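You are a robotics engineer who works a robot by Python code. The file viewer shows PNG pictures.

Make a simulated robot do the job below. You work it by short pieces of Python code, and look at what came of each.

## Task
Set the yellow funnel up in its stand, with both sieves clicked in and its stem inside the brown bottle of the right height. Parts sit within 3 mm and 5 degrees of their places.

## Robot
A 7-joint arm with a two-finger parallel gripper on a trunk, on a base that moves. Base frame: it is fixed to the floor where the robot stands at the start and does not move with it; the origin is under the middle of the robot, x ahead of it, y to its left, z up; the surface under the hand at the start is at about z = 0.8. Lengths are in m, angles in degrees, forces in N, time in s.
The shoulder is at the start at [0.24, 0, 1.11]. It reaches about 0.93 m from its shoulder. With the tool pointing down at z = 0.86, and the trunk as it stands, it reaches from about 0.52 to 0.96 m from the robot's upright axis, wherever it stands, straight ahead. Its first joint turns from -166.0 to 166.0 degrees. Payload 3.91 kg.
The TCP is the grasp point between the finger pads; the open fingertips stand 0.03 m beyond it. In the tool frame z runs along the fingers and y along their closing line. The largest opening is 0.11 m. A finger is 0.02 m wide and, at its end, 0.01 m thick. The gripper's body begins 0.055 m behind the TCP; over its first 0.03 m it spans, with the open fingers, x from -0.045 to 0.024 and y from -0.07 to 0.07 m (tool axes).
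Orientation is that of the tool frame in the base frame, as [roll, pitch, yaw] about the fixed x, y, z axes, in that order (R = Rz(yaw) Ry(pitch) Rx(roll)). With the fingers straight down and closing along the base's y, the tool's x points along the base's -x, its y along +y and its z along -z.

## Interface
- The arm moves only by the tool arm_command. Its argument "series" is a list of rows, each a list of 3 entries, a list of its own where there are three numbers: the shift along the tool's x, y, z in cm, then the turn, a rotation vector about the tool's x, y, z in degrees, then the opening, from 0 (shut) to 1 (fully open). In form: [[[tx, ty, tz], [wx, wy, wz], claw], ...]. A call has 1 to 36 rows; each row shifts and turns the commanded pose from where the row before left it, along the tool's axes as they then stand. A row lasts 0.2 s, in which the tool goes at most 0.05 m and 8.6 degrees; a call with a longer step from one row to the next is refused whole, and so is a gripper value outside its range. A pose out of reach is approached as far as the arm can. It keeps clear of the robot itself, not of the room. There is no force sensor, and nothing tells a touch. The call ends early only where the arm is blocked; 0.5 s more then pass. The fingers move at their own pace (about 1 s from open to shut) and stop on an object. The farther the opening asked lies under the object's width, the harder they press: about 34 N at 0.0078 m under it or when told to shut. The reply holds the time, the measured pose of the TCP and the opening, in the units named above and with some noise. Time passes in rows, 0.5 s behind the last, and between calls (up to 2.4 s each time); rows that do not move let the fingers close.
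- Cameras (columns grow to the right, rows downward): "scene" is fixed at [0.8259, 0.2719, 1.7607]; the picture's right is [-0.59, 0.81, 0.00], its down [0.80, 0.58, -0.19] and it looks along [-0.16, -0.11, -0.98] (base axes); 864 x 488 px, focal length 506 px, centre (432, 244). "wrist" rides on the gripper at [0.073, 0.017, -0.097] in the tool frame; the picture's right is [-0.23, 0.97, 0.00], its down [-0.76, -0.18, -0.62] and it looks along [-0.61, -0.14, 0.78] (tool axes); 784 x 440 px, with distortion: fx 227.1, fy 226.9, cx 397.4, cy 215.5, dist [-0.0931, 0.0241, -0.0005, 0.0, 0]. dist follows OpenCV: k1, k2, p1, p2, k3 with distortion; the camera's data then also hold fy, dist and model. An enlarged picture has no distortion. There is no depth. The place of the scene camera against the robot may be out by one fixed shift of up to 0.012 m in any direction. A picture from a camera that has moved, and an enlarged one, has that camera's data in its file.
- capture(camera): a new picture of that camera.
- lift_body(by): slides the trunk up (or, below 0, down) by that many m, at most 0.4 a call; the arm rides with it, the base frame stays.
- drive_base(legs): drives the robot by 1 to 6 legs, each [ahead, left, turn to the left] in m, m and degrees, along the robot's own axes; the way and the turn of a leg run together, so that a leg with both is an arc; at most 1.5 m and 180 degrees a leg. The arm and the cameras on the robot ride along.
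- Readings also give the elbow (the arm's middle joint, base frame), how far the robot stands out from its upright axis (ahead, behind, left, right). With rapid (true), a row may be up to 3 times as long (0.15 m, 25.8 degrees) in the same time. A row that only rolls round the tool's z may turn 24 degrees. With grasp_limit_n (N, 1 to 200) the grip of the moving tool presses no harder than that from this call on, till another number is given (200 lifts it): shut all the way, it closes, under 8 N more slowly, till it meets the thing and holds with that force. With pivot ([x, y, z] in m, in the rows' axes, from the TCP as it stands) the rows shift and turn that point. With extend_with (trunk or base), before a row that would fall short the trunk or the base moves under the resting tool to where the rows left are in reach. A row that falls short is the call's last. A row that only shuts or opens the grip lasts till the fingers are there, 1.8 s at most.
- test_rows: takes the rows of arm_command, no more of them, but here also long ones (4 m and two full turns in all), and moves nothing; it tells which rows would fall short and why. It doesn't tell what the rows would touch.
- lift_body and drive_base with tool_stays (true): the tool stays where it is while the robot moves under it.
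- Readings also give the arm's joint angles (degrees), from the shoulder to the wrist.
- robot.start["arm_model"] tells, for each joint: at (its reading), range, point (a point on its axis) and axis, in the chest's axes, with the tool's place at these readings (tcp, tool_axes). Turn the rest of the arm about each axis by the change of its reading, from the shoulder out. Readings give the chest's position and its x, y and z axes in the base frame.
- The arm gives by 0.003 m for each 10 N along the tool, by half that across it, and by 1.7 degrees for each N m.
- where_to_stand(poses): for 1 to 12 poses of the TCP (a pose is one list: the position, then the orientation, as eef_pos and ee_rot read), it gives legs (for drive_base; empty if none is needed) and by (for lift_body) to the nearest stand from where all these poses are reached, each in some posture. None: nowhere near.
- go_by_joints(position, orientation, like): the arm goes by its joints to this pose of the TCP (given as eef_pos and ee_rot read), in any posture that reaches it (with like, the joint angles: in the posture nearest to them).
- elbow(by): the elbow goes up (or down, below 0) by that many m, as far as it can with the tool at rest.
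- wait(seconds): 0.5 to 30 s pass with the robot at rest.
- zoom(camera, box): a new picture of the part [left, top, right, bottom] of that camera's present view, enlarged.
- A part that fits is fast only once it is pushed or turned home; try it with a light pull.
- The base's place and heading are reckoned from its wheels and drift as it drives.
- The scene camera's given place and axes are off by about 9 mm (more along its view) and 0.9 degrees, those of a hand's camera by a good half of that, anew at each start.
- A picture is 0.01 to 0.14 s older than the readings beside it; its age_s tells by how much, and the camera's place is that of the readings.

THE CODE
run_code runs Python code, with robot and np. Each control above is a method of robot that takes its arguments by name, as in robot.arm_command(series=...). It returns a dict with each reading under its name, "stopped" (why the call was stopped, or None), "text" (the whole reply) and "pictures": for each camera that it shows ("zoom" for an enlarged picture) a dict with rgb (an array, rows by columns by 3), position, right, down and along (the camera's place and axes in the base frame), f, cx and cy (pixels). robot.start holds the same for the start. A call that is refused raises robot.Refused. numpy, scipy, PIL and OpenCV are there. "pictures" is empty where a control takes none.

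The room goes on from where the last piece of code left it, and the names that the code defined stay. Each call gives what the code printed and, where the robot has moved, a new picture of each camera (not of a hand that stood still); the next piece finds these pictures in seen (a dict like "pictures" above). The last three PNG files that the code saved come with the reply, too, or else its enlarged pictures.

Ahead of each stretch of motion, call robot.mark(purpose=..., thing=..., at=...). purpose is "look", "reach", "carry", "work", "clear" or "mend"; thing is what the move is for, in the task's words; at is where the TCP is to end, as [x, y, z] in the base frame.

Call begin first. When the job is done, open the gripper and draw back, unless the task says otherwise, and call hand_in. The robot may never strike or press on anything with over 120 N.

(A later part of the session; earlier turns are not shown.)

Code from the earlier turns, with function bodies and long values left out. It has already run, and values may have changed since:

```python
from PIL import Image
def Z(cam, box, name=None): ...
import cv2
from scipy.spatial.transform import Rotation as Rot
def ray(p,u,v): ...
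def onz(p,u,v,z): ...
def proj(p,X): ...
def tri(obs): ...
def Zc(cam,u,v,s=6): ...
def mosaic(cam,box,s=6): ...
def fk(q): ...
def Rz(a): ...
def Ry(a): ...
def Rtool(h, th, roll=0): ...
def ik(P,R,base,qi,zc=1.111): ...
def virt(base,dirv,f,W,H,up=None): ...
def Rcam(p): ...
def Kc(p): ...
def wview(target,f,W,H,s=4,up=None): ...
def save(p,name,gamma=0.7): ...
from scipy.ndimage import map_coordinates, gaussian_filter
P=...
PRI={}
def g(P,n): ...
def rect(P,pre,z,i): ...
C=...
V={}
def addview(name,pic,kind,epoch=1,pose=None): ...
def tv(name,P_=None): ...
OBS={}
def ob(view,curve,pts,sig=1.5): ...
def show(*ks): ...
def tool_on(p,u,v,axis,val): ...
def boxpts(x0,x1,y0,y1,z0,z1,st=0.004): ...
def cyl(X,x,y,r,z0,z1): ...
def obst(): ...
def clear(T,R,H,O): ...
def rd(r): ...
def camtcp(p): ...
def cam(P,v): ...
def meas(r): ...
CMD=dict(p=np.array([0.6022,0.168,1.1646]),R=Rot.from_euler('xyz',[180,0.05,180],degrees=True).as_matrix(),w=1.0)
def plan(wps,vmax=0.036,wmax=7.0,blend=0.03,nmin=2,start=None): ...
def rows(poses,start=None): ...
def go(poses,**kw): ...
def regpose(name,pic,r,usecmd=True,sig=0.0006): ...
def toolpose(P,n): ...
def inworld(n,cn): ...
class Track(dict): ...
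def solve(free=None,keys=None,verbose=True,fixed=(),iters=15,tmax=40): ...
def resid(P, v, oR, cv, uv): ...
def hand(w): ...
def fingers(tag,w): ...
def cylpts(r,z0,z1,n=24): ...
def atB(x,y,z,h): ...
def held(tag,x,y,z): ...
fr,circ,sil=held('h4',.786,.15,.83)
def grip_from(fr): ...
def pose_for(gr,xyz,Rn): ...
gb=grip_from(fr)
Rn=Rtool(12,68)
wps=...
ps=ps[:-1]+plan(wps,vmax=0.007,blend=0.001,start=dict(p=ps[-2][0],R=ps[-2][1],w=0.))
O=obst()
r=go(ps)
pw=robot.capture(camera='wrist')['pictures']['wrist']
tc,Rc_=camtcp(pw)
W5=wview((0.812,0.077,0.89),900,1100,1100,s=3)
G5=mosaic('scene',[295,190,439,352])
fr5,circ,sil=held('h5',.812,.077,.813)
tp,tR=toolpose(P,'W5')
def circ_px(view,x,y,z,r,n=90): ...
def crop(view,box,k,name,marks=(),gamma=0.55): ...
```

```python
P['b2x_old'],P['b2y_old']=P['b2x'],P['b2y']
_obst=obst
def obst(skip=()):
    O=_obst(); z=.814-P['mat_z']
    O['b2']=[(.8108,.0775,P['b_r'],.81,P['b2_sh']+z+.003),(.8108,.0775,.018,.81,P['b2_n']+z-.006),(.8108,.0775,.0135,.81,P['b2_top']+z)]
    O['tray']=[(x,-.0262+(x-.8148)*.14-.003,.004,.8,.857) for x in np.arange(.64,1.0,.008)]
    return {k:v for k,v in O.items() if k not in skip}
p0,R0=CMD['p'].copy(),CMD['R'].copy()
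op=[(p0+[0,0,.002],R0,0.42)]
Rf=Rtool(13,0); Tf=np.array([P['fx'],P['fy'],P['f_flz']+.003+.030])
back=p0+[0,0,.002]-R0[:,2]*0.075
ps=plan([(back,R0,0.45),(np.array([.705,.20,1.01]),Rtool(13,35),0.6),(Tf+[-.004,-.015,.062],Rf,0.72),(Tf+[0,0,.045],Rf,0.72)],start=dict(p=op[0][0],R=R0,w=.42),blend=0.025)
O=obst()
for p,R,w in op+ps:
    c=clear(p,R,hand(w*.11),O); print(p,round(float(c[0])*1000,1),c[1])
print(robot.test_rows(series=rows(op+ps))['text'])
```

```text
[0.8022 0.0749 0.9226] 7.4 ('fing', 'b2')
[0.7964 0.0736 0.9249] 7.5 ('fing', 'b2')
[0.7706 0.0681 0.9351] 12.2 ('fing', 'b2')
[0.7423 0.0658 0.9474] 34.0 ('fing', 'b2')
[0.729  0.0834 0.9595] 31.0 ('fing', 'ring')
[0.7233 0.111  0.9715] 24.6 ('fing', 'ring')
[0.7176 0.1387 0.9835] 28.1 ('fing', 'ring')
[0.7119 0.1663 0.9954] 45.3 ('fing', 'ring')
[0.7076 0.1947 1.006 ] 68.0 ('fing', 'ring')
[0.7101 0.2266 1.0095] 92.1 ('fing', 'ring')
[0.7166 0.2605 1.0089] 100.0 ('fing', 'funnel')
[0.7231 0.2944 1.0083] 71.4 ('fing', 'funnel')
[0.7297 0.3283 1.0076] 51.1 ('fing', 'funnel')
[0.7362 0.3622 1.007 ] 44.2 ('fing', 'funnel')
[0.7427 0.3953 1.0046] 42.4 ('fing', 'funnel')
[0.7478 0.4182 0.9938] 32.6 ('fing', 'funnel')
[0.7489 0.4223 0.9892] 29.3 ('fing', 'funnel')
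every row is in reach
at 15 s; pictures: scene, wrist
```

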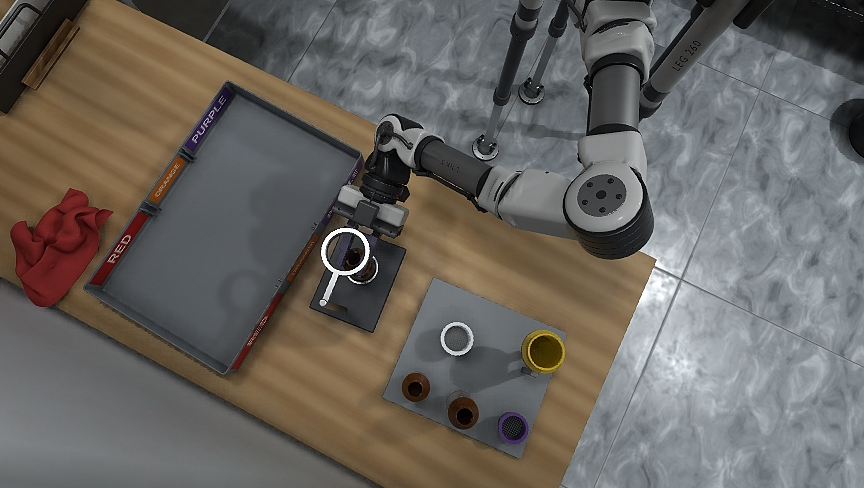

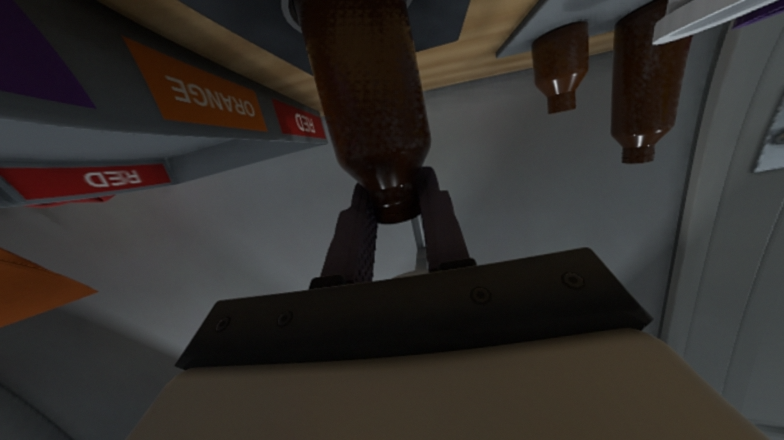

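```python
robot.mark(purpose='clear',thing='brown bottle of the right height',at=[round(float(x),3) for x in back])
r=go([(p0+[0,0,.0015],R0,0.0),(p0+[0,0,.0015],R0,0.42)])
if r['width']>0.04:
    robot.mark(purpose='reach',thing='yellow funnel',at=[round(float(x),3) for x in Tf])
    r=go(ps)
    pw=robot.capture(camera='wrist')['pictures']['wrist']; tc,Rc_=camtcp(pw); print(tc-CMD['p'])
    W6=wview((P['fx'],P['fy'],0.93),1300,1300,1100,s=4); save(W6,'W6.png',0.7)
    G6=mosaic('scene',[295,190,439,352]); save(G6,'G6.png',0.6)
```

```text
stopped: None | t 15.5 pos [0.803, 0.0766, 0.92] rot [180.0, 68.7, -167.9] w 0.0459 q [-33.0, 104.1, 117.9, 128.5, 159.9, 92.0, 56.1] base [0.0426, 0.1808, 0.1] chest [0.1868, 0.179, 1.1092]
 rows 2 cmd [0.8022 0.0749 0.9221] meas-cmd mm [ 0.8038  1.7407 -2.0821] deg [0.02 0.2  0.1 ]
stopped: None | t 19.4 pos [0.7485, 0.4226, 0.9877] rot [180.0, -0.1, -167.3] w 0.0821 q [-77.4, 102.8, 89.2, 97.3, 77.1, 89.2, 147.2] base [0.0426, 0.1808, 0.1] chest [0.188, 0.1791, 1.1109]
 rows 16 cmd [0.7489 0.4223 0.9892] meas-cmd mm [-0.357   0.3235 -1.4677] deg [-0.02  0.1  -0.3 ]
[-0.0018  0.001   0.0001]
at 19 s; pictures: scene, wrist, W6.png, G6.png
```

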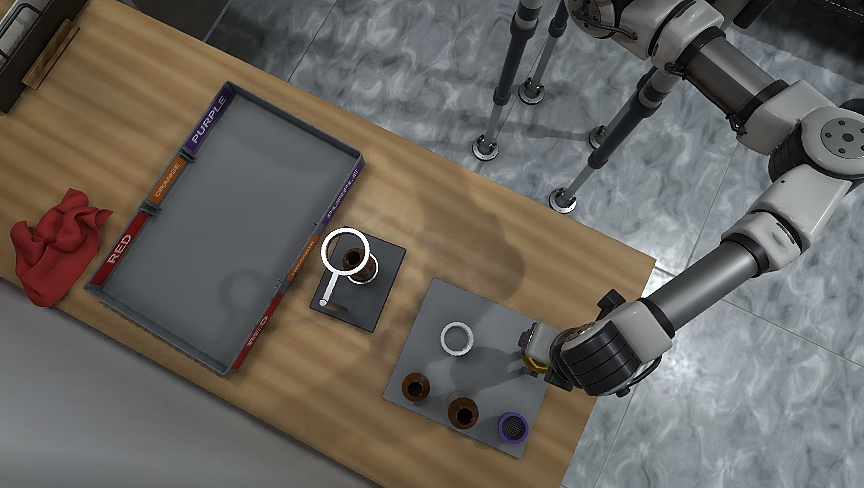

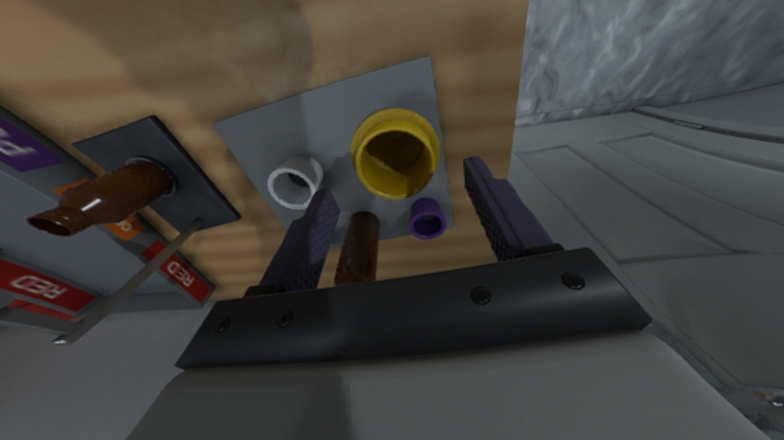

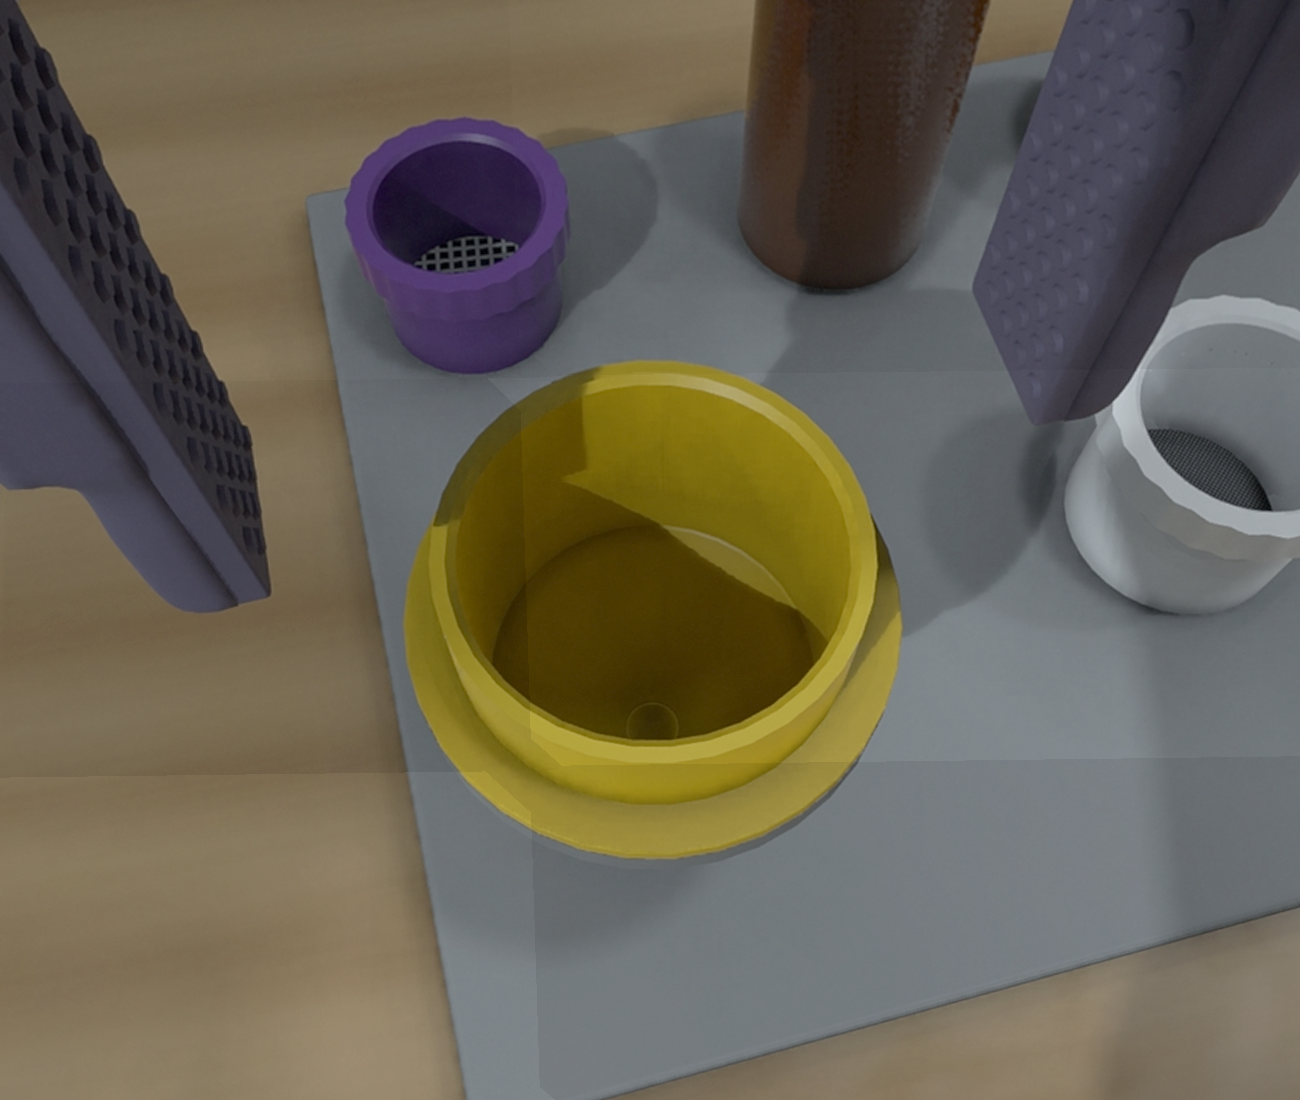

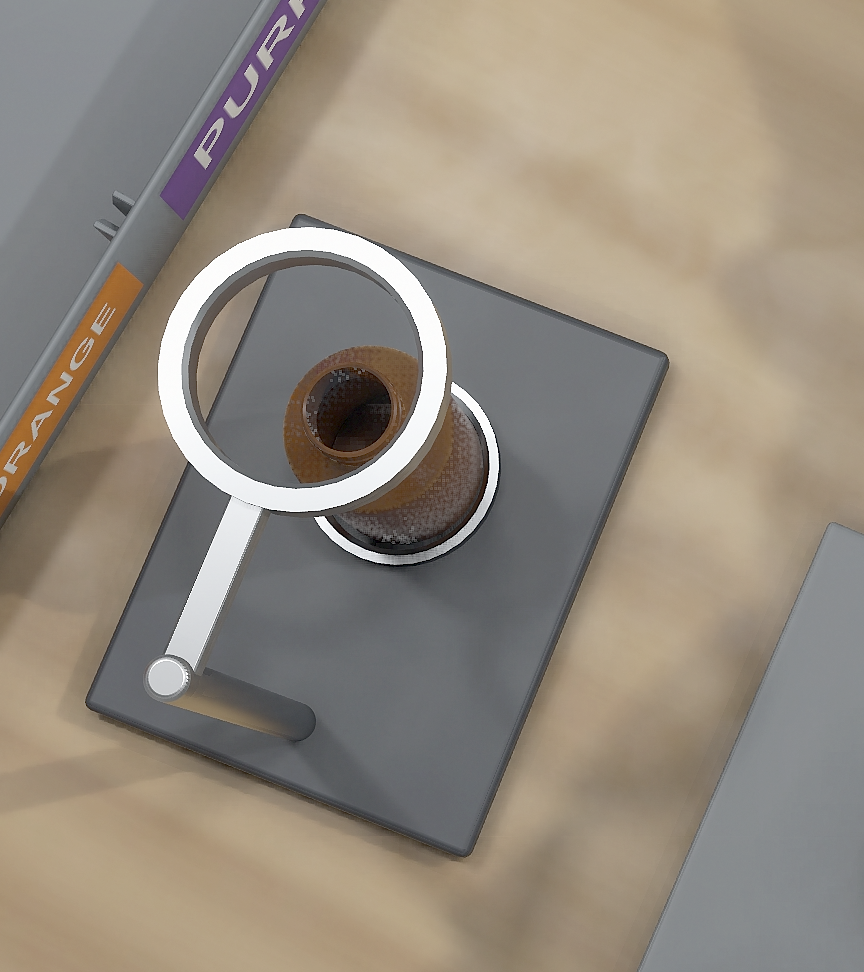

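```python
regpose('W6',W6,r); addview('W6a',W6,'wrist',1,'W6'); addview('F6',W6,'tool'); addview('G6',G6,'scene')
def curve_px(view,cn,n=72,rng=None):
    v=tv(view); cv=C[cn]
    if cv[0] in 'cC':
        if cv[0]=='c': c=np.array([g(P,cv[1]),g(P,cv[2]),g(P,cv[3])]); rr=g(P,cv[4]); e1,e2=np.eye(3)[:2]
        else: c,e1,e2,rr=cv[1](P)
        to=v['position']-c; a0=np.arctan2(to@e2,to@e1)   # angle 0 faces the camera
        a=a0+np.radians(np.concatenate([np.linspace(lo,hi,max(2,int(n*(hi-lo)/360)),endpoint=False) for lo,hi in (rng or [(0,360)])]))
        X=lambda a:c+rr*(np.outer(np.cos(a),e1)+np.outer(np.sin(a),e2))
        uv=proj(v,X(a)); t=proj(v,X(a+1e-3))-uv
    t/=np.linalg.norm(t,axis=1)[:,None]
    return uv,np.c_[-t[:,1],t[:,0]]
def snap(view,cn,rng=None,k=4,n=72,thr=2.0,sig=2.0,store=True):
    v=V[view]
    if 'sm' not in v: v['sm']=np.stack([gaussian_filter(255*(v['rgb'][...,i]/255.)**0.7,1.0) for i in range(3)])
    uv,nr=curve_px(view,cn,n,rng); s=np.arange(-k-1,k+1.01,0.25); out=[]
    Hh,Ww=v['rgb'].shape[:2]
    for q,m in zip(uv,nr):
        if not(10<q[0]<Ww-10 and 10<q[1]<Hh-10): continue
        pr=0
        for o in(-3,-1.5,0,1.5,3):
            xy=q+np.outer(s,m)+o*np.array([m[1],-m[0]])-0.5
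            pr=pr+np.stack([map_coordinates(v['sm'][i],[xy[:,1],xy[:,0]],order=1) for i in range(3)])/5
        gr=np.linalg.norm(pr[:,4:]-pr[:,:-4],axis=0); ss=s[2:-2]; i=gr.argmax()
        if gr[i]>thr and 1<i<len(gr)-2: out.append(q+m*ss[i])
    out=np.array(out)
    if store and len(out): ob(view,cn,out,sig*max(1,np.sqrt(len(out)/10)))
    return out
def overlay(view,name,cns=None,box=None,k=1,gamma=0.7):
    v=V[view]; Hh,Ww=v['rgb'].shape[:2]; l,t,rr,b=box or (0,0,Ww,Hh)
    im=cv2.resize((255*(v['rgb'][t:b,l:rr]/255.)**gamma).astype(np.uint8),None,fx=k,fy=k,interpolation=cv2.INTER_CUBIC)
    for cn in cns or [kk[1] for kk in OBS if kk[0]==view]:
        if C[cn][0] in 'cC':
            for u,w in curve_px(view,cn,120)[0]: cv2.circle(im,(int(round((u-l)*k-.5)),int(round((w-t)*k-.5))),1,(255,0,0),-1)
        if (view,cn) in OBS:
            for u,w in OBS[(view,cn)][0]: cv2.circle(im,(int(round((u-l)*k-.5)),int(round((w-t)*k-.5))),2,(0,90,255),-1)
    Image.fromarray(im).save(name)
for c,pts in {'f_o':[(429,550),(652,360),(877,550),(652,762)],'f_fl':[(404,620),(652,858),(902,625)],'f_colb':[(652,802)],
 'p_o':[(346,210),(460,118),(569,200),(458,294)],'p_b':[(475,372)],'p_sk':[(392,325),(562,300)],'p_f':[(462,319)],'b3_b':[(825,288)],'b3_body':[(752,40),(740,200),(975,50),(925,225)],
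 'w_o':[(1230,297),(1113,405),(1280,535)],'w_b':[(1190,613),(1066,510)],'mat2':[(306,196)]}.items(): ob('W6a',c,pts,2.5)
P['wd6']=.081; PRI['wd6']=(.081,.002); fingers('6','wd6')
for c,pts in {'tipLn6':[(270,596)],'tipRn6':[(1034,425)],'tipRf6':[(973,290)]}.items(): ob('F6',c,pts,2)
P.update(bsx=.811,bsy=.0775,bs_top=.925); C['bs_m']=('c','bsx','bsy',lambda P:.8140+P['b2_top']-P['mat_z'],'b_rm'); C['bs_s']=('c','bsx','bsy',lambda P:.8140+P['b2_sh']-P['mat_z'],'b_r')
ob('G6','bs_m',[(303,413),(351,365),(400,413),(351,460)],1.5); ob('G6','bs_s',[(284,432),(370,346)],2)
solve(); show('bsx','bsy','sx','sy','ring_z','base_z','mat_z','fx','fy','f_top','f_flz','f_flzb','f_ro','f_tip','wx','wy','w_top','w_fb','px','py','p_top','p_fb','pad_z','pad_d','wd6','wr_tx','wr_ty','wr_tz')
tp,tR=toolpose(P,'W6'); print('tool-cmd',tp-CMD['p'],Rot.from_matrix(tR@CMD['R'].T).as_rotvec(degrees=True),'funnel top in tool',tR.T@(np.array([P['fx'],P['fy'],P['f_top']])-tp))
overlay('W6a','o1.png')
```

```text
cost 86.6 n 486 iters 3 time 7.5
worst(px): [(('W0a', 'mat1'), 5.4), (('W1a', 'b1_b'), 4.5), (('W0a', 'b2_b'), 3.8), (('W0a', 'b3_b'), 3.5), (('FR0', 'bdedge'), 3.4), (('FL0', 'tipLf0'), 3.2), (('W6a', 'b3_b'), 3.4), (('S0', 'base2'), 2.6), (('S0', 'mat1'), 2.6), (('W4a', 'mat3'), 2.5)]
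bsx=0.8107(0.6), bsy=0.0781(0.6), sx=0.8116(0.6), sy=0.0771(0.5), ring_z=0.9960(0.6), base_z=0.8127(0.7), mat_z=0.8101(0.7), fx=0.7486(0.4), fy=0.4219(0.5), f_top=0.9306(0.5), f_flz=0.9114(0.5), f_flzb=0.9087(0.5), f_ro=0.0289(0.1), f_tip=0.8168(0.8), wx=0.8135(0.5), wy=0.2972(0.4), w_top=0.8558(0.6), w_fb=0.8452(0.8), px=0.8795(0.6), py=0.4639(0.6), p_top=0.8475(0.7), p_fb=0.8368(0.8), pad_z=0.0294(0.6), pad_d=0.0012(0.2), wd6=0.0819(0.3), wr_tx=0.0004(0.1), wr_ty=-0.0025(0.4), wr_tz=0.0030(0.5)
tool-cmd [-0.0003  0.0006 -0.0006] [ 0.0138  0.2528 -0.1932] funnel top in tool [-0.0001 -0.0011  0.0579]
at 19 s; pictures: o1.png
```

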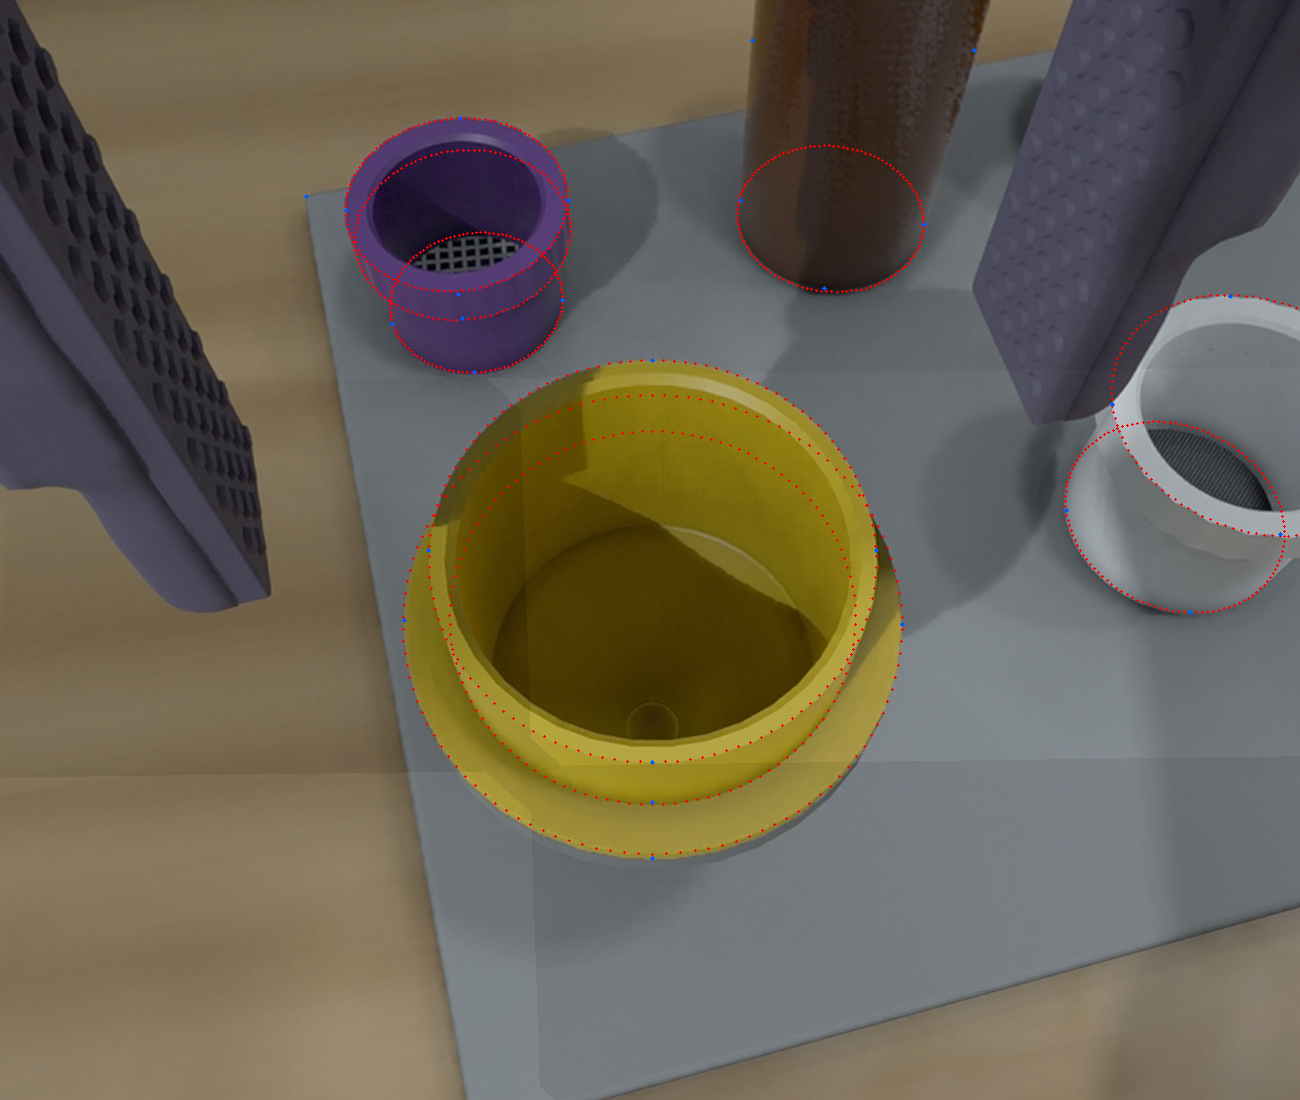

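```python
ft=tR.T@(np.array([P['fx'],P['fy'],P['f_top']])-tp)
Tf=CMD['p']+CMD['R']@np.array([ft[0],ft[1]*0.8,ft[2]-.0133])
ps=plan([(Tf,Rf,0.66)],vmax=0.02)
ps+=[(Tf,Rf,0.0)]
robot.mark(purpose='reach',thing='yellow funnel',at=[round(float(x),3) for x in Tf])
r=go(ps[:-1]+[ps[-2]]+ps[-1:])
pw=robot.capture(camera='wrist')['pictures']['wrist']; tc,Rc_=camtcp(pw); print(tc-CMD['p'])
W7=wview((P['fx'],P['fy'],0.92),1100,1300,1100,s=4); save(W7,'W7.png',0.7)
```

```text
stopped: None | t 21.9 pos [0.749, 0.422, 0.9435] rot [179.9, -0.1, -167.3] w 0.0568 q [-77.0, 99.6, 92.8, 98.3, 80.7, 86.0, 146.5] base [0.0426, 0.1808, 0.1] chest [0.188, 0.1791, 1.1109]
 rows 7 cmd [0.7491 0.4214 0.9445] meas-cmd mm [-0.1353  0.58   -1.027 ] deg [ 0.08  0.12 -0.3 ]
[0.0001 0.0015 0.0003]
at 22 s; pictures: scene, wrist, W7.png
```

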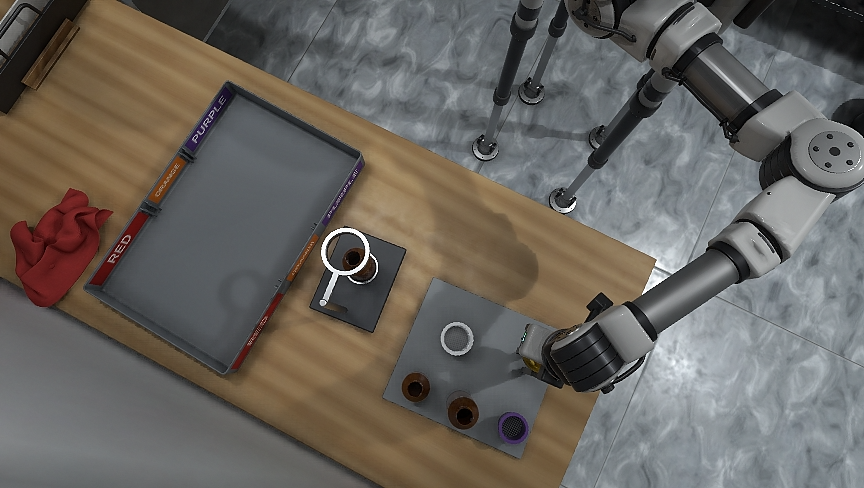

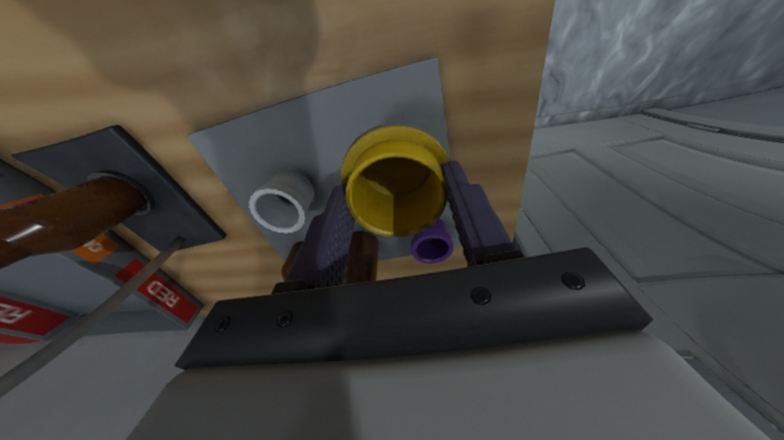

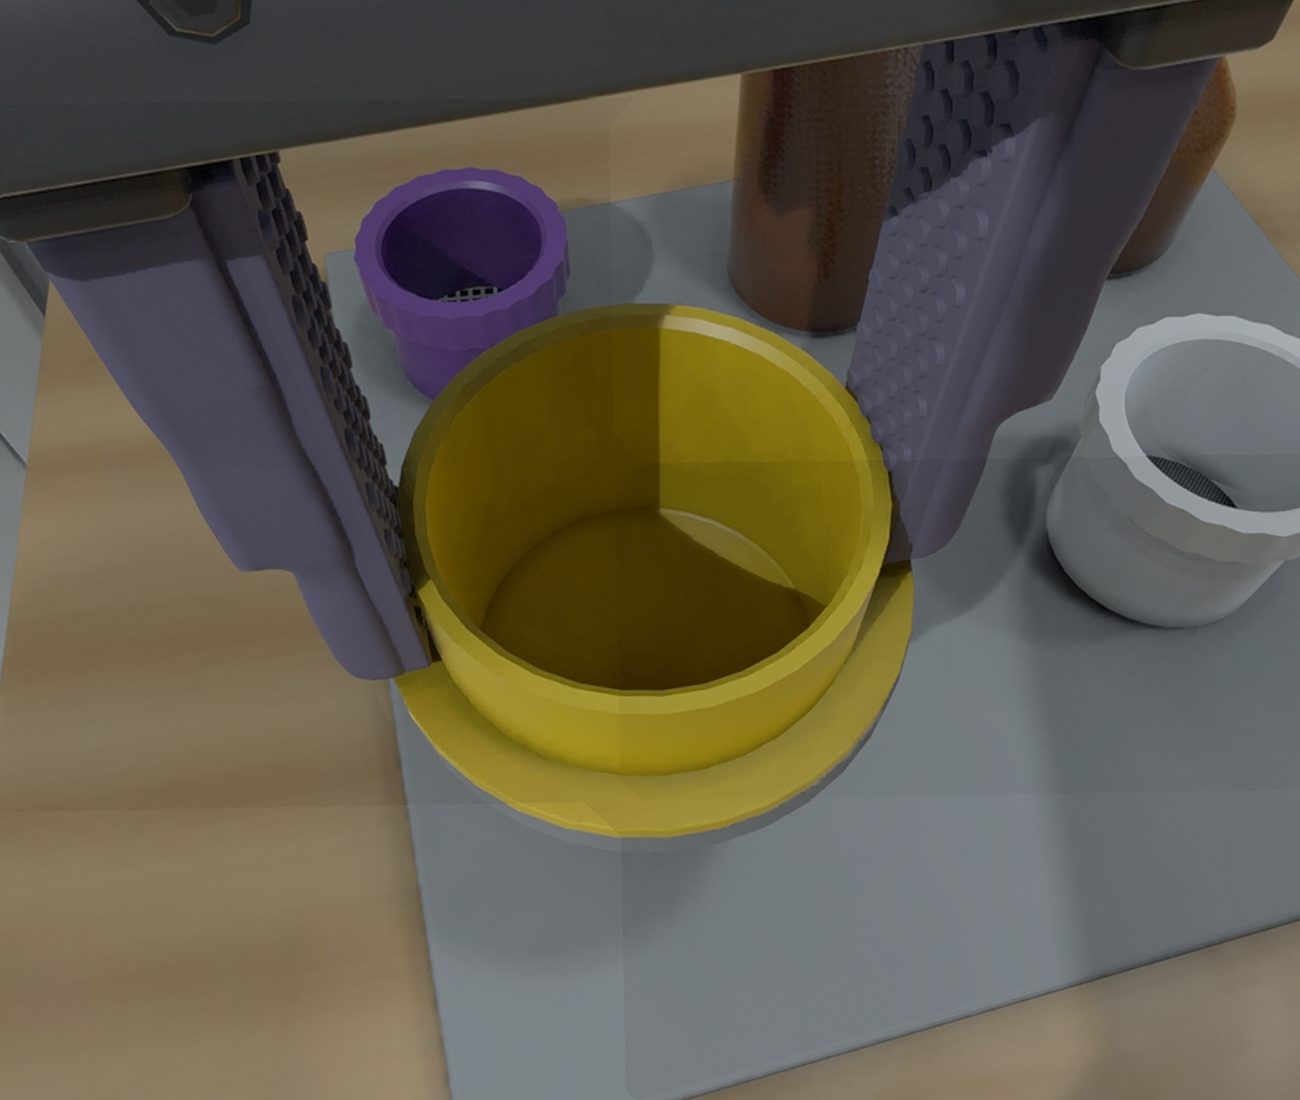

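```python
regpose('W7',W7,r); addview('W7a',W7,'wrist',1,'W7')
Tg,Rg=CMD['p'].copy(),CMD['R'].copy()
F0=np.array([P['fx'],P['fy'],P['f_flzb']])
Ft=Rg.T@(F0-Tg)
fun=np.vstack([cylpts(.0073,P['f_tip']-F0[2],P['f_sz']-F0[2]),cylpts(.018,-.038,-.037),cylpts(.029,P['f_cz']-F0[2],.022),cylpts(.0355,0,.003)])
Hf=hand(.057); Hf['funnel']=(fun+F0-Tg)@Rg
def tube(X,x,y,ri,ro,z0,z1):
    rr=np.hypot(X[:,0]-x,X[:,1]-y); dr=np.maximum(rr-ro,ri-rr); dz=np.maximum(z0-X[:,2],X[:,2]-z1)
    return np.minimum(np.maximum(dr,dz),0)+np.hypot(np.maximum(dr,0),np.maximum(dz,0))
def atF(x,y,z): return np.array([x,y,z])-Rf@Ft,Rf,0.0
zr=P['ring_z']
wps=[atF(F0[0],F0[1],F0[2]+.125),atF(.775,.28,zr+.112),atF(P['sx'],P['sy'],zr+.122),atF(P['sx'],P['sy'],zr+.042)]
ps=plan(wps,vmax=0.034,blend=0.025)
O=obst(skip=('funnel','ring','hpost'))
for p,R,w in ps:
    X=Hf['funnel']@R.T+p; c=clear(p,R,Hf,O)
    print(p,round(float(c[0])*1000,1),c[1],'holder',round(tube(X,F0[0],F0[1],.030,.04,P['h_zb'],F0[2]).min()*1000,1),'ring',round(tube(X,P['sx'],P['sy'],P['ring_ri'],P['ring_ro'],P['ring_zb'],zr).min()*1000,1))
tt=robot.test_rows(series=rows(ps))['text']; print(tt)
if 'every row' in tt:
    robot.mark(purpose='carry',thing='yellow funnel',at=[round(float(x),3) for x in atF(P['sx'],P['sy'],zr)[0]])
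    r=go(ps)
    pw=robot.capture(camera='wrist')['pictures']['wrist']; tc,Rc_=camtcp(pw); print(tc-CMD['p'])
    W8=wview((P['sx'],P['sy'],1.025),1200,1300,1200,s=4); save(W8,'W8.png',0.7)
    G8=mosaic('scene',[275,170,419,332]); save(G8,'G8.png',0.6)
```

```text
[0.7491 0.4214 0.9507] 10.3 ('funnel', 'mat') holder 1.0 ring 285.8
[0.7491 0.4214 0.9784] 38.0 ('funnel', 'mat') holder 11.8 ring 280.7
[0.7491 0.4214 1.0122] 71.7 ('funnel', 'mat') holder 22.8 ring 278.1
[0.7492 0.4213 1.0458] 105.4 ('funnel', 'mat') holder 24.4 ring 278.2
[0.7513 0.41   1.0726] 128.2 ('funnel', 'b3') holder 37.8 ring 269.6
[0.7563 0.3831 1.0896] 122.5 ('funnel', 'b3') holder 53.2 ring 245.9
[0.7618 0.3536 1.1051] 123.2 ('funnel', 'b3') holder 72.0 ring 221.4
[0.7673 0.3241 1.1205] 129.2 ('funnel', 'b3') holder 98.7 ring 197.0
[0.7728 0.2944 1.1355] 140.6 ('funnel', 'b3') holder 128.5 ring 175.4
[0.7785 0.2631 1.1441] 156.2 ('funnel', 'b3') holder 156.6 ring 146.5
[0.7845 0.2301 1.1462] 164.0 ('funnel', 'b2') holder 183.7 ring 113.8
[0.7905 0.1969 1.1479] 138.8 ('funnel', 'b2') holder 212.5 ring 81.5
[0.7964 0.1637 1.1495] 118.0 ('funnel', 'b2') holder 242.6 ring 51.1
[0.8024 0.1306 1.1511] 104.1 ('funnel', 'b2') holder 273.6 ring 29.3
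[0.8083 0.0978 1.1523] 99.8 ('funnel', 'b2') holder 304.6 ring 28.7
[0.8118 0.0787 1.139 ] 86.4 ('funnel', 'b2') holder 318.1 ring 26.5
[0.8121 0.0767 1.1074] 54.8 ('funnel', 'b2') holder 311.4 ring 23.7
[0.8121 0.0767 1.0799] 27.3 ('funnel', 'b2') holder 303.4 ring 16.4
[0.8121 0.0767 1.0738] 21.3 ('funnel', 'b2') holder 301.2 ring 13.6
every row is in reach
stopped: None | t 26.2 pos [0.8122, 0.0777, 1.0731] rot [-179.8, -0.2, -167.3] w 0.0568 q [-36.6, 111.5, 86.7, 89.6, 68.2, 93.2, 113.0] base [0.0426, 0.1808, 0.1] chest [0.188, 0.1791, 1.1104]
 rows 19 cmd [0.8121 0.0767 1.0738] meas-cmd mm [ 0.0633  1.0128 -0.6999] deg [-0.24  0.15 -0.3 ]
[ 0.0004  0.0012 -0.0008]
at 26 s; pictures: scene, wrist, W8.png, G8.png
```

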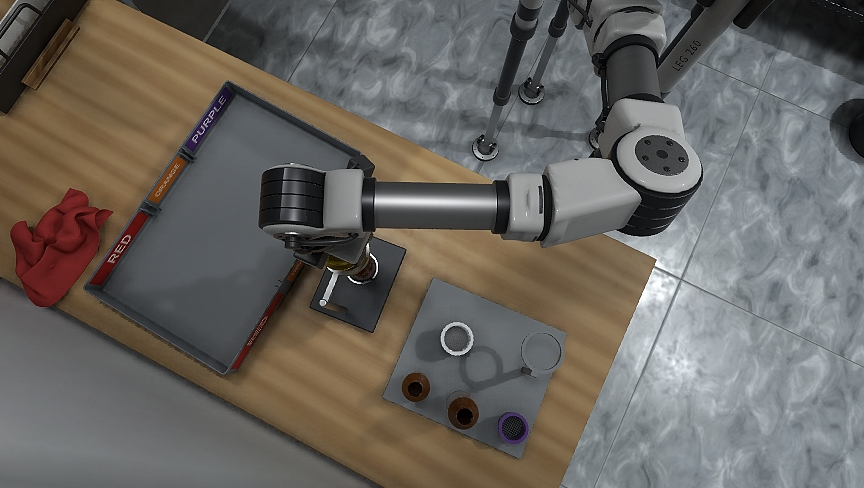

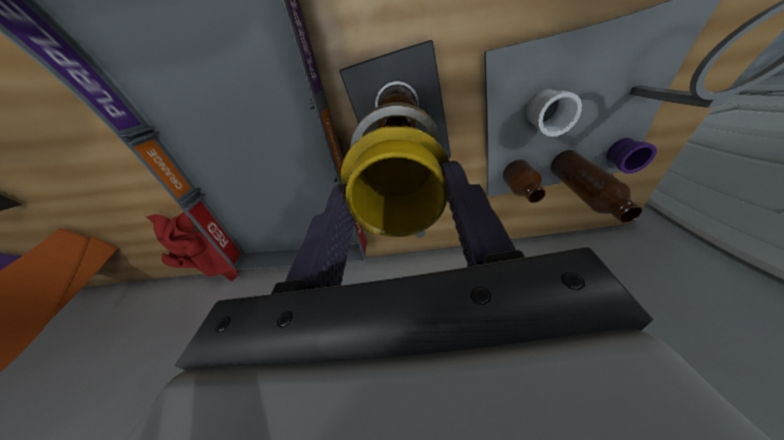

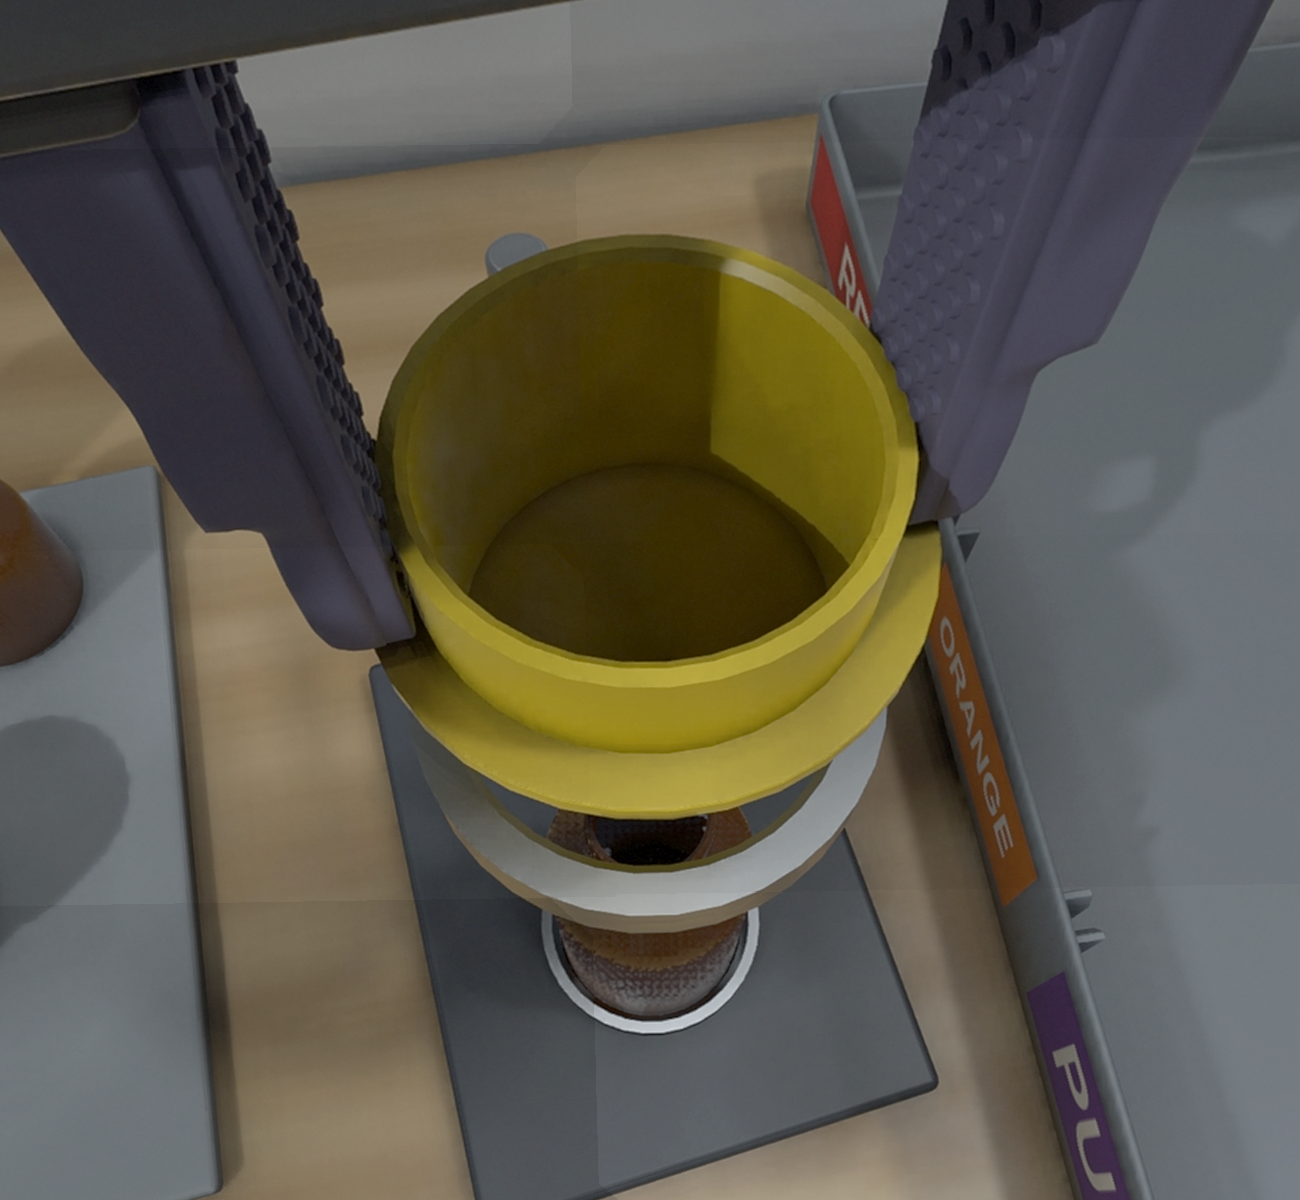

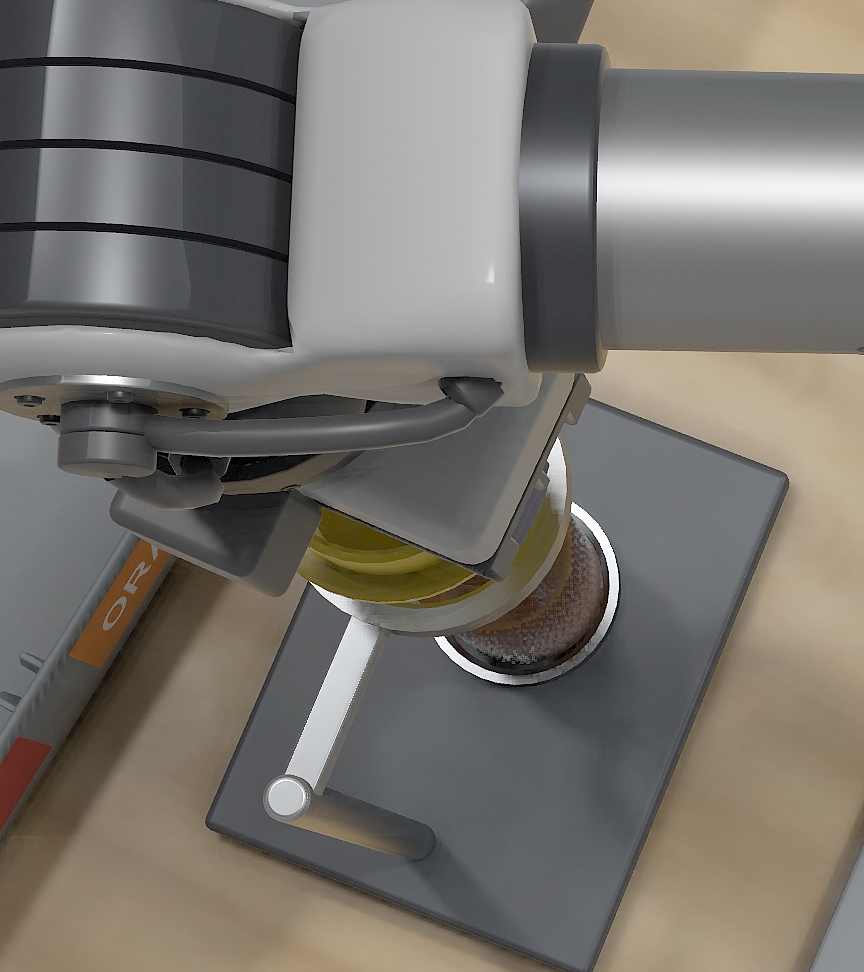

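```python
regpose('W8',W8,r); addview('W8a',W8,'wrist',1,'W8'); addview('G8',G8,'scene')
fr8,circ,sil=held('h8',P['sx'],P['sy'],zr+.042)
circ('o',lambda P:P['f_top']-P['f_flzb'],'f_ro'); circ('fl',lambda P:P['f_flz']-P['f_flzb'],'f_flr'); circ('colb',lambda P:P['f_flz']-P['f_flzb'],'f_ro')
PRI['h8a']=(0,.01); PRI['h8b']=(0,.01)
ob('W8a','h8_o',[(377,460),(647,234),(918,460),(647,687)],2); ob('W8a','h8_fl',[(647,813),(941,545)],2.5); ob('W8a','h8_colb',[(647,751)],2)
for c,pts in {'ring_o':[(650,916),(884,715),(500,869),(800,866)],'ring_ob':[(650,931)],'seat_o':[(542,925),(650,1032),(759,925)],'base0':[(939,1083)],'base2':[(370,670)],'mat3':[(157,466)],'mat0':[(221,1190)]}.items(): ob('W8a',c,pts,2.5)
for c,pts in {'f_o':[(397,510),(645,303),(891,505),(645,713)],'f_fl':[(645,832),(913,590)],'f_colb':[(645,774)]}.items(): pass
for c,pts in {'p_o':[(356,255),(467,168),(568,240),(462,314)],'w_o':[(1095,392),(1205,314),(1270,535)],'w_b':[(1180,627),(1047,520)],'mat2':[(326,255)]}.items(): ob('W7a',c,pts,2.5)
solve()
snap('W8a','h8_o',[(-60,60),(125,235)],k=3); snap('W8a','h8_colb',[(-45,45)],k=3); snap('W8a','ring_o',[(-55,60)],k=3); snap('W8a','seat_o',[(-80,80)],k=3)
snap('W6a','f_o',[(-70,70),(110,250)],k=3); snap('W6a','p_o',k=3); snap('S0','f_o',k=2); snap('S0','ring_o',[(-50,30),(100,300)],k=2); snap('S0','w_o',k=3); snap('S0','p_o',k=3)
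solve(); show('h8x','h8y','h8z','h8a','h8b','sx','sy','ring_z','ring_ri','f_ro','bsx','bsy','wx','wy','w_top','w_fb','w_ro','w_rs','px','py','p_top','p_fb','p_ro','p_rs')
tp,tR=toolpose(P,'W8'); print('tool-cmd',tp-CMD['p'],Rot.from_matrix(tR@CMD['R'].T).as_rotvec(degrees=True))
overlay('W8a','o1.png')
```

```text
cost 93.2 n 520 iters 3 time 8.3
worst(px): [(('W0a', 'mat1'), 5.0), (('W1a', 'b1_b'), 4.6), (('W0a', 'b2_b'), 4.0), (('W0a', 'b3_b'), 3.7), (('FR0', 'bdedge'), 3.4), (('FL0', 'tipLf0'), 3.2), (('S0', 'mat1'), 2.9), (('W6a', 'b3_b'), 3.5), (('S0', 'base2'), 2.7), (('FR0', 'scrR2'), 2.4)]
cost 95.8 n 997 iters 2 time 5.2
worst(px): [(('W0a', 'mat1'), 5.0), (('W1a', 'b1_b'), 4.6), (('W0a', 'b2_b'), 4.0), (('W0a', 'b3_b'), 3.7), (('FR0', 'bdedge'), 3.4), (('FL0', 'tipLf0'), 3.1), (('W6a', 'b3_b'), 3.7), (('S0', 'mat1'), 2.9), (('S0', 'base2'), 2.7), (('FR0', 'scrR2'), 2.5)]
h8x=0.8115(0.5), h8y=0.0772(0.4), h8z=1.0384(0.8), h8a=-0.0014(6.6), h8b=-0.0040(5.6), sx=0.8116(0.4), sy=0.0773(0.4), ring_z=0.9960(0.6), ring_ri=0.0309(0.2), f_ro=0.0289(0.1), bsx=0.8107(0.5), bsy=0.0782(0.5), wx=0.8135(0.4), wy=0.2971(0.4), w_top=0.8558(0.5), w_fb=0.8451(0.8), w_ro=0.0288(0.1), w_rs=0.0254(0.2), px=0.8794(0.5), py=0.4638(0.5), p_top=0.8477(0.6), p_fb=0.8368(0.7), p_ro=0.0256(0.1), p_rs=0.0221(0.3)
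tool-cmd [-0.      0.0007 -0.    ] [-0.1305  0.2078 -0.1512]
at 26 s; pictures: o1.png
```

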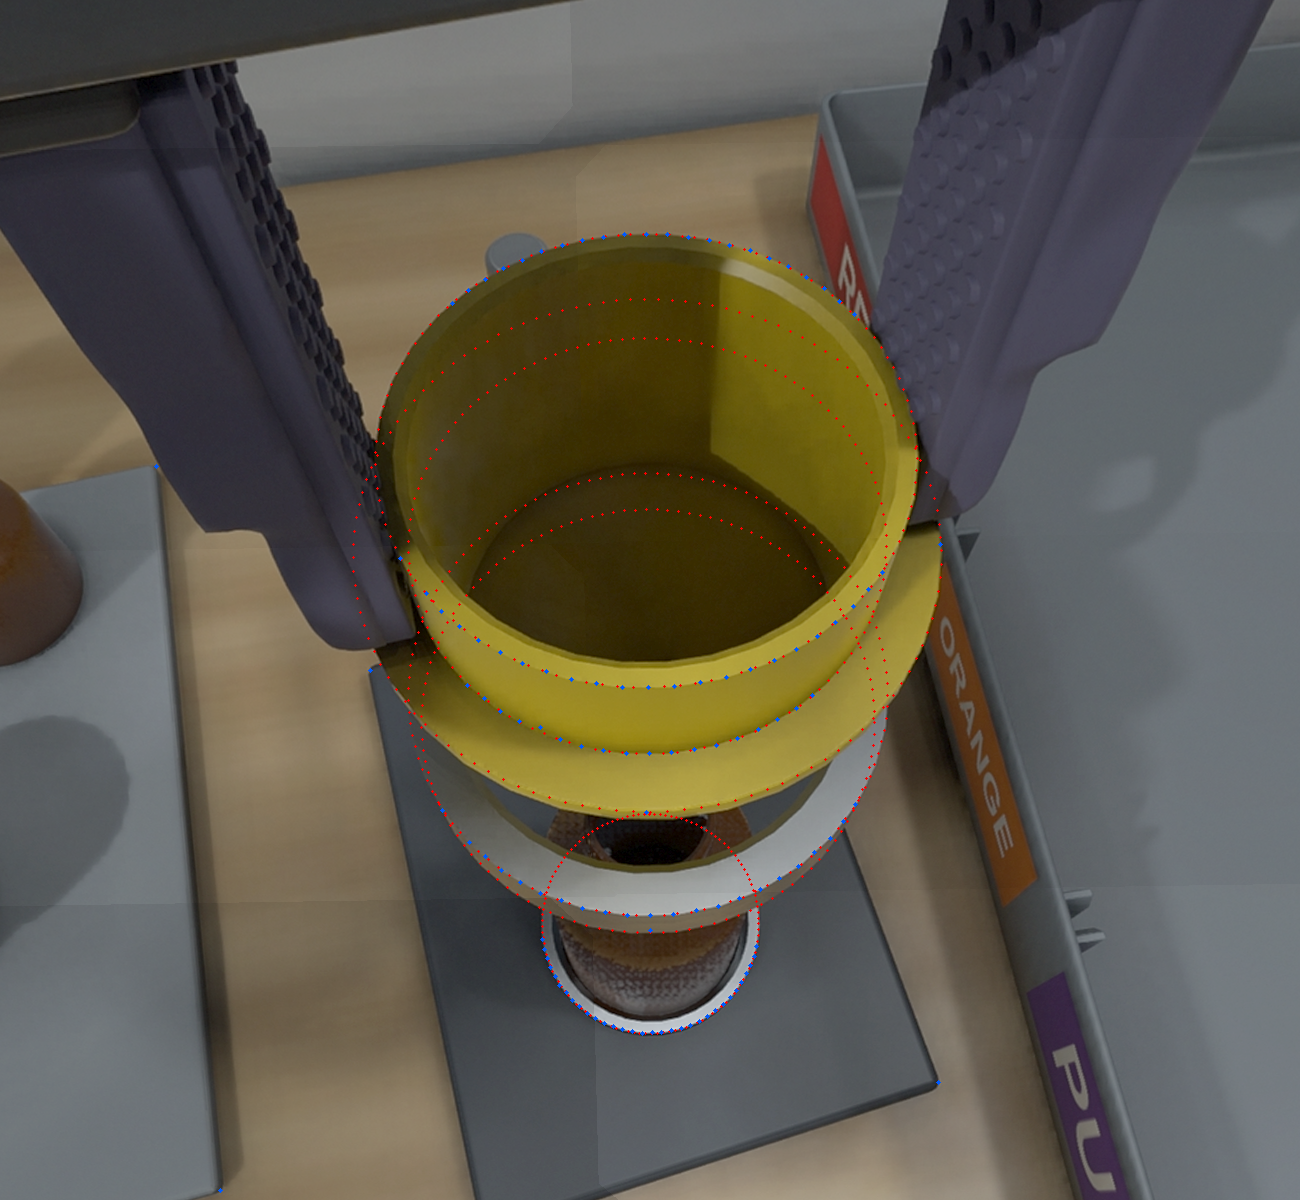

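```python
Tset=CMD['p']+np.array([P['sx']-P['h8x'],P['sy']-P['h8y'],P['ring_z']-P['h8z']-0.0004])
ps=plan([(Tset,Rf,0.0)],vmax=0.009)
robot.mark(purpose='carry',thing='yellow funnel',at=[round(float(x),3) for x in Tset])
r=go(ps)
pw=robot.capture(camera='wrist')['pictures']['wrist']; tc,Rc_=camtcp(pw); print(tc-CMD['p'])
W9=wview((P['sx'],P['sy'],1.0),1200,1300,1200,s=4); save(W9,'W9.png',0.7)
```

```text
stopped: None | t 27.9 pos [0.8129, 0.0774, 1.0308] rot [180.0, -0.2, -167.3] w 0.0568 q [-36.7, 108.6, 89.5, 92.1, 71.2, 90.0, 111.8] base [0.0426, 0.1808, 0.1] chest [0.1879, 0.1791, 1.1104]
 rows 7 cmd [0.8122 0.0768 1.031 ] meas-cmd mm [ 0.6963  0.6104 -0.1533] deg [-0.04  0.19 -0.3 ]
[0.0007 0.0001 0.0001]
at 28 s; pictures: scene, wrist, W9.png
```

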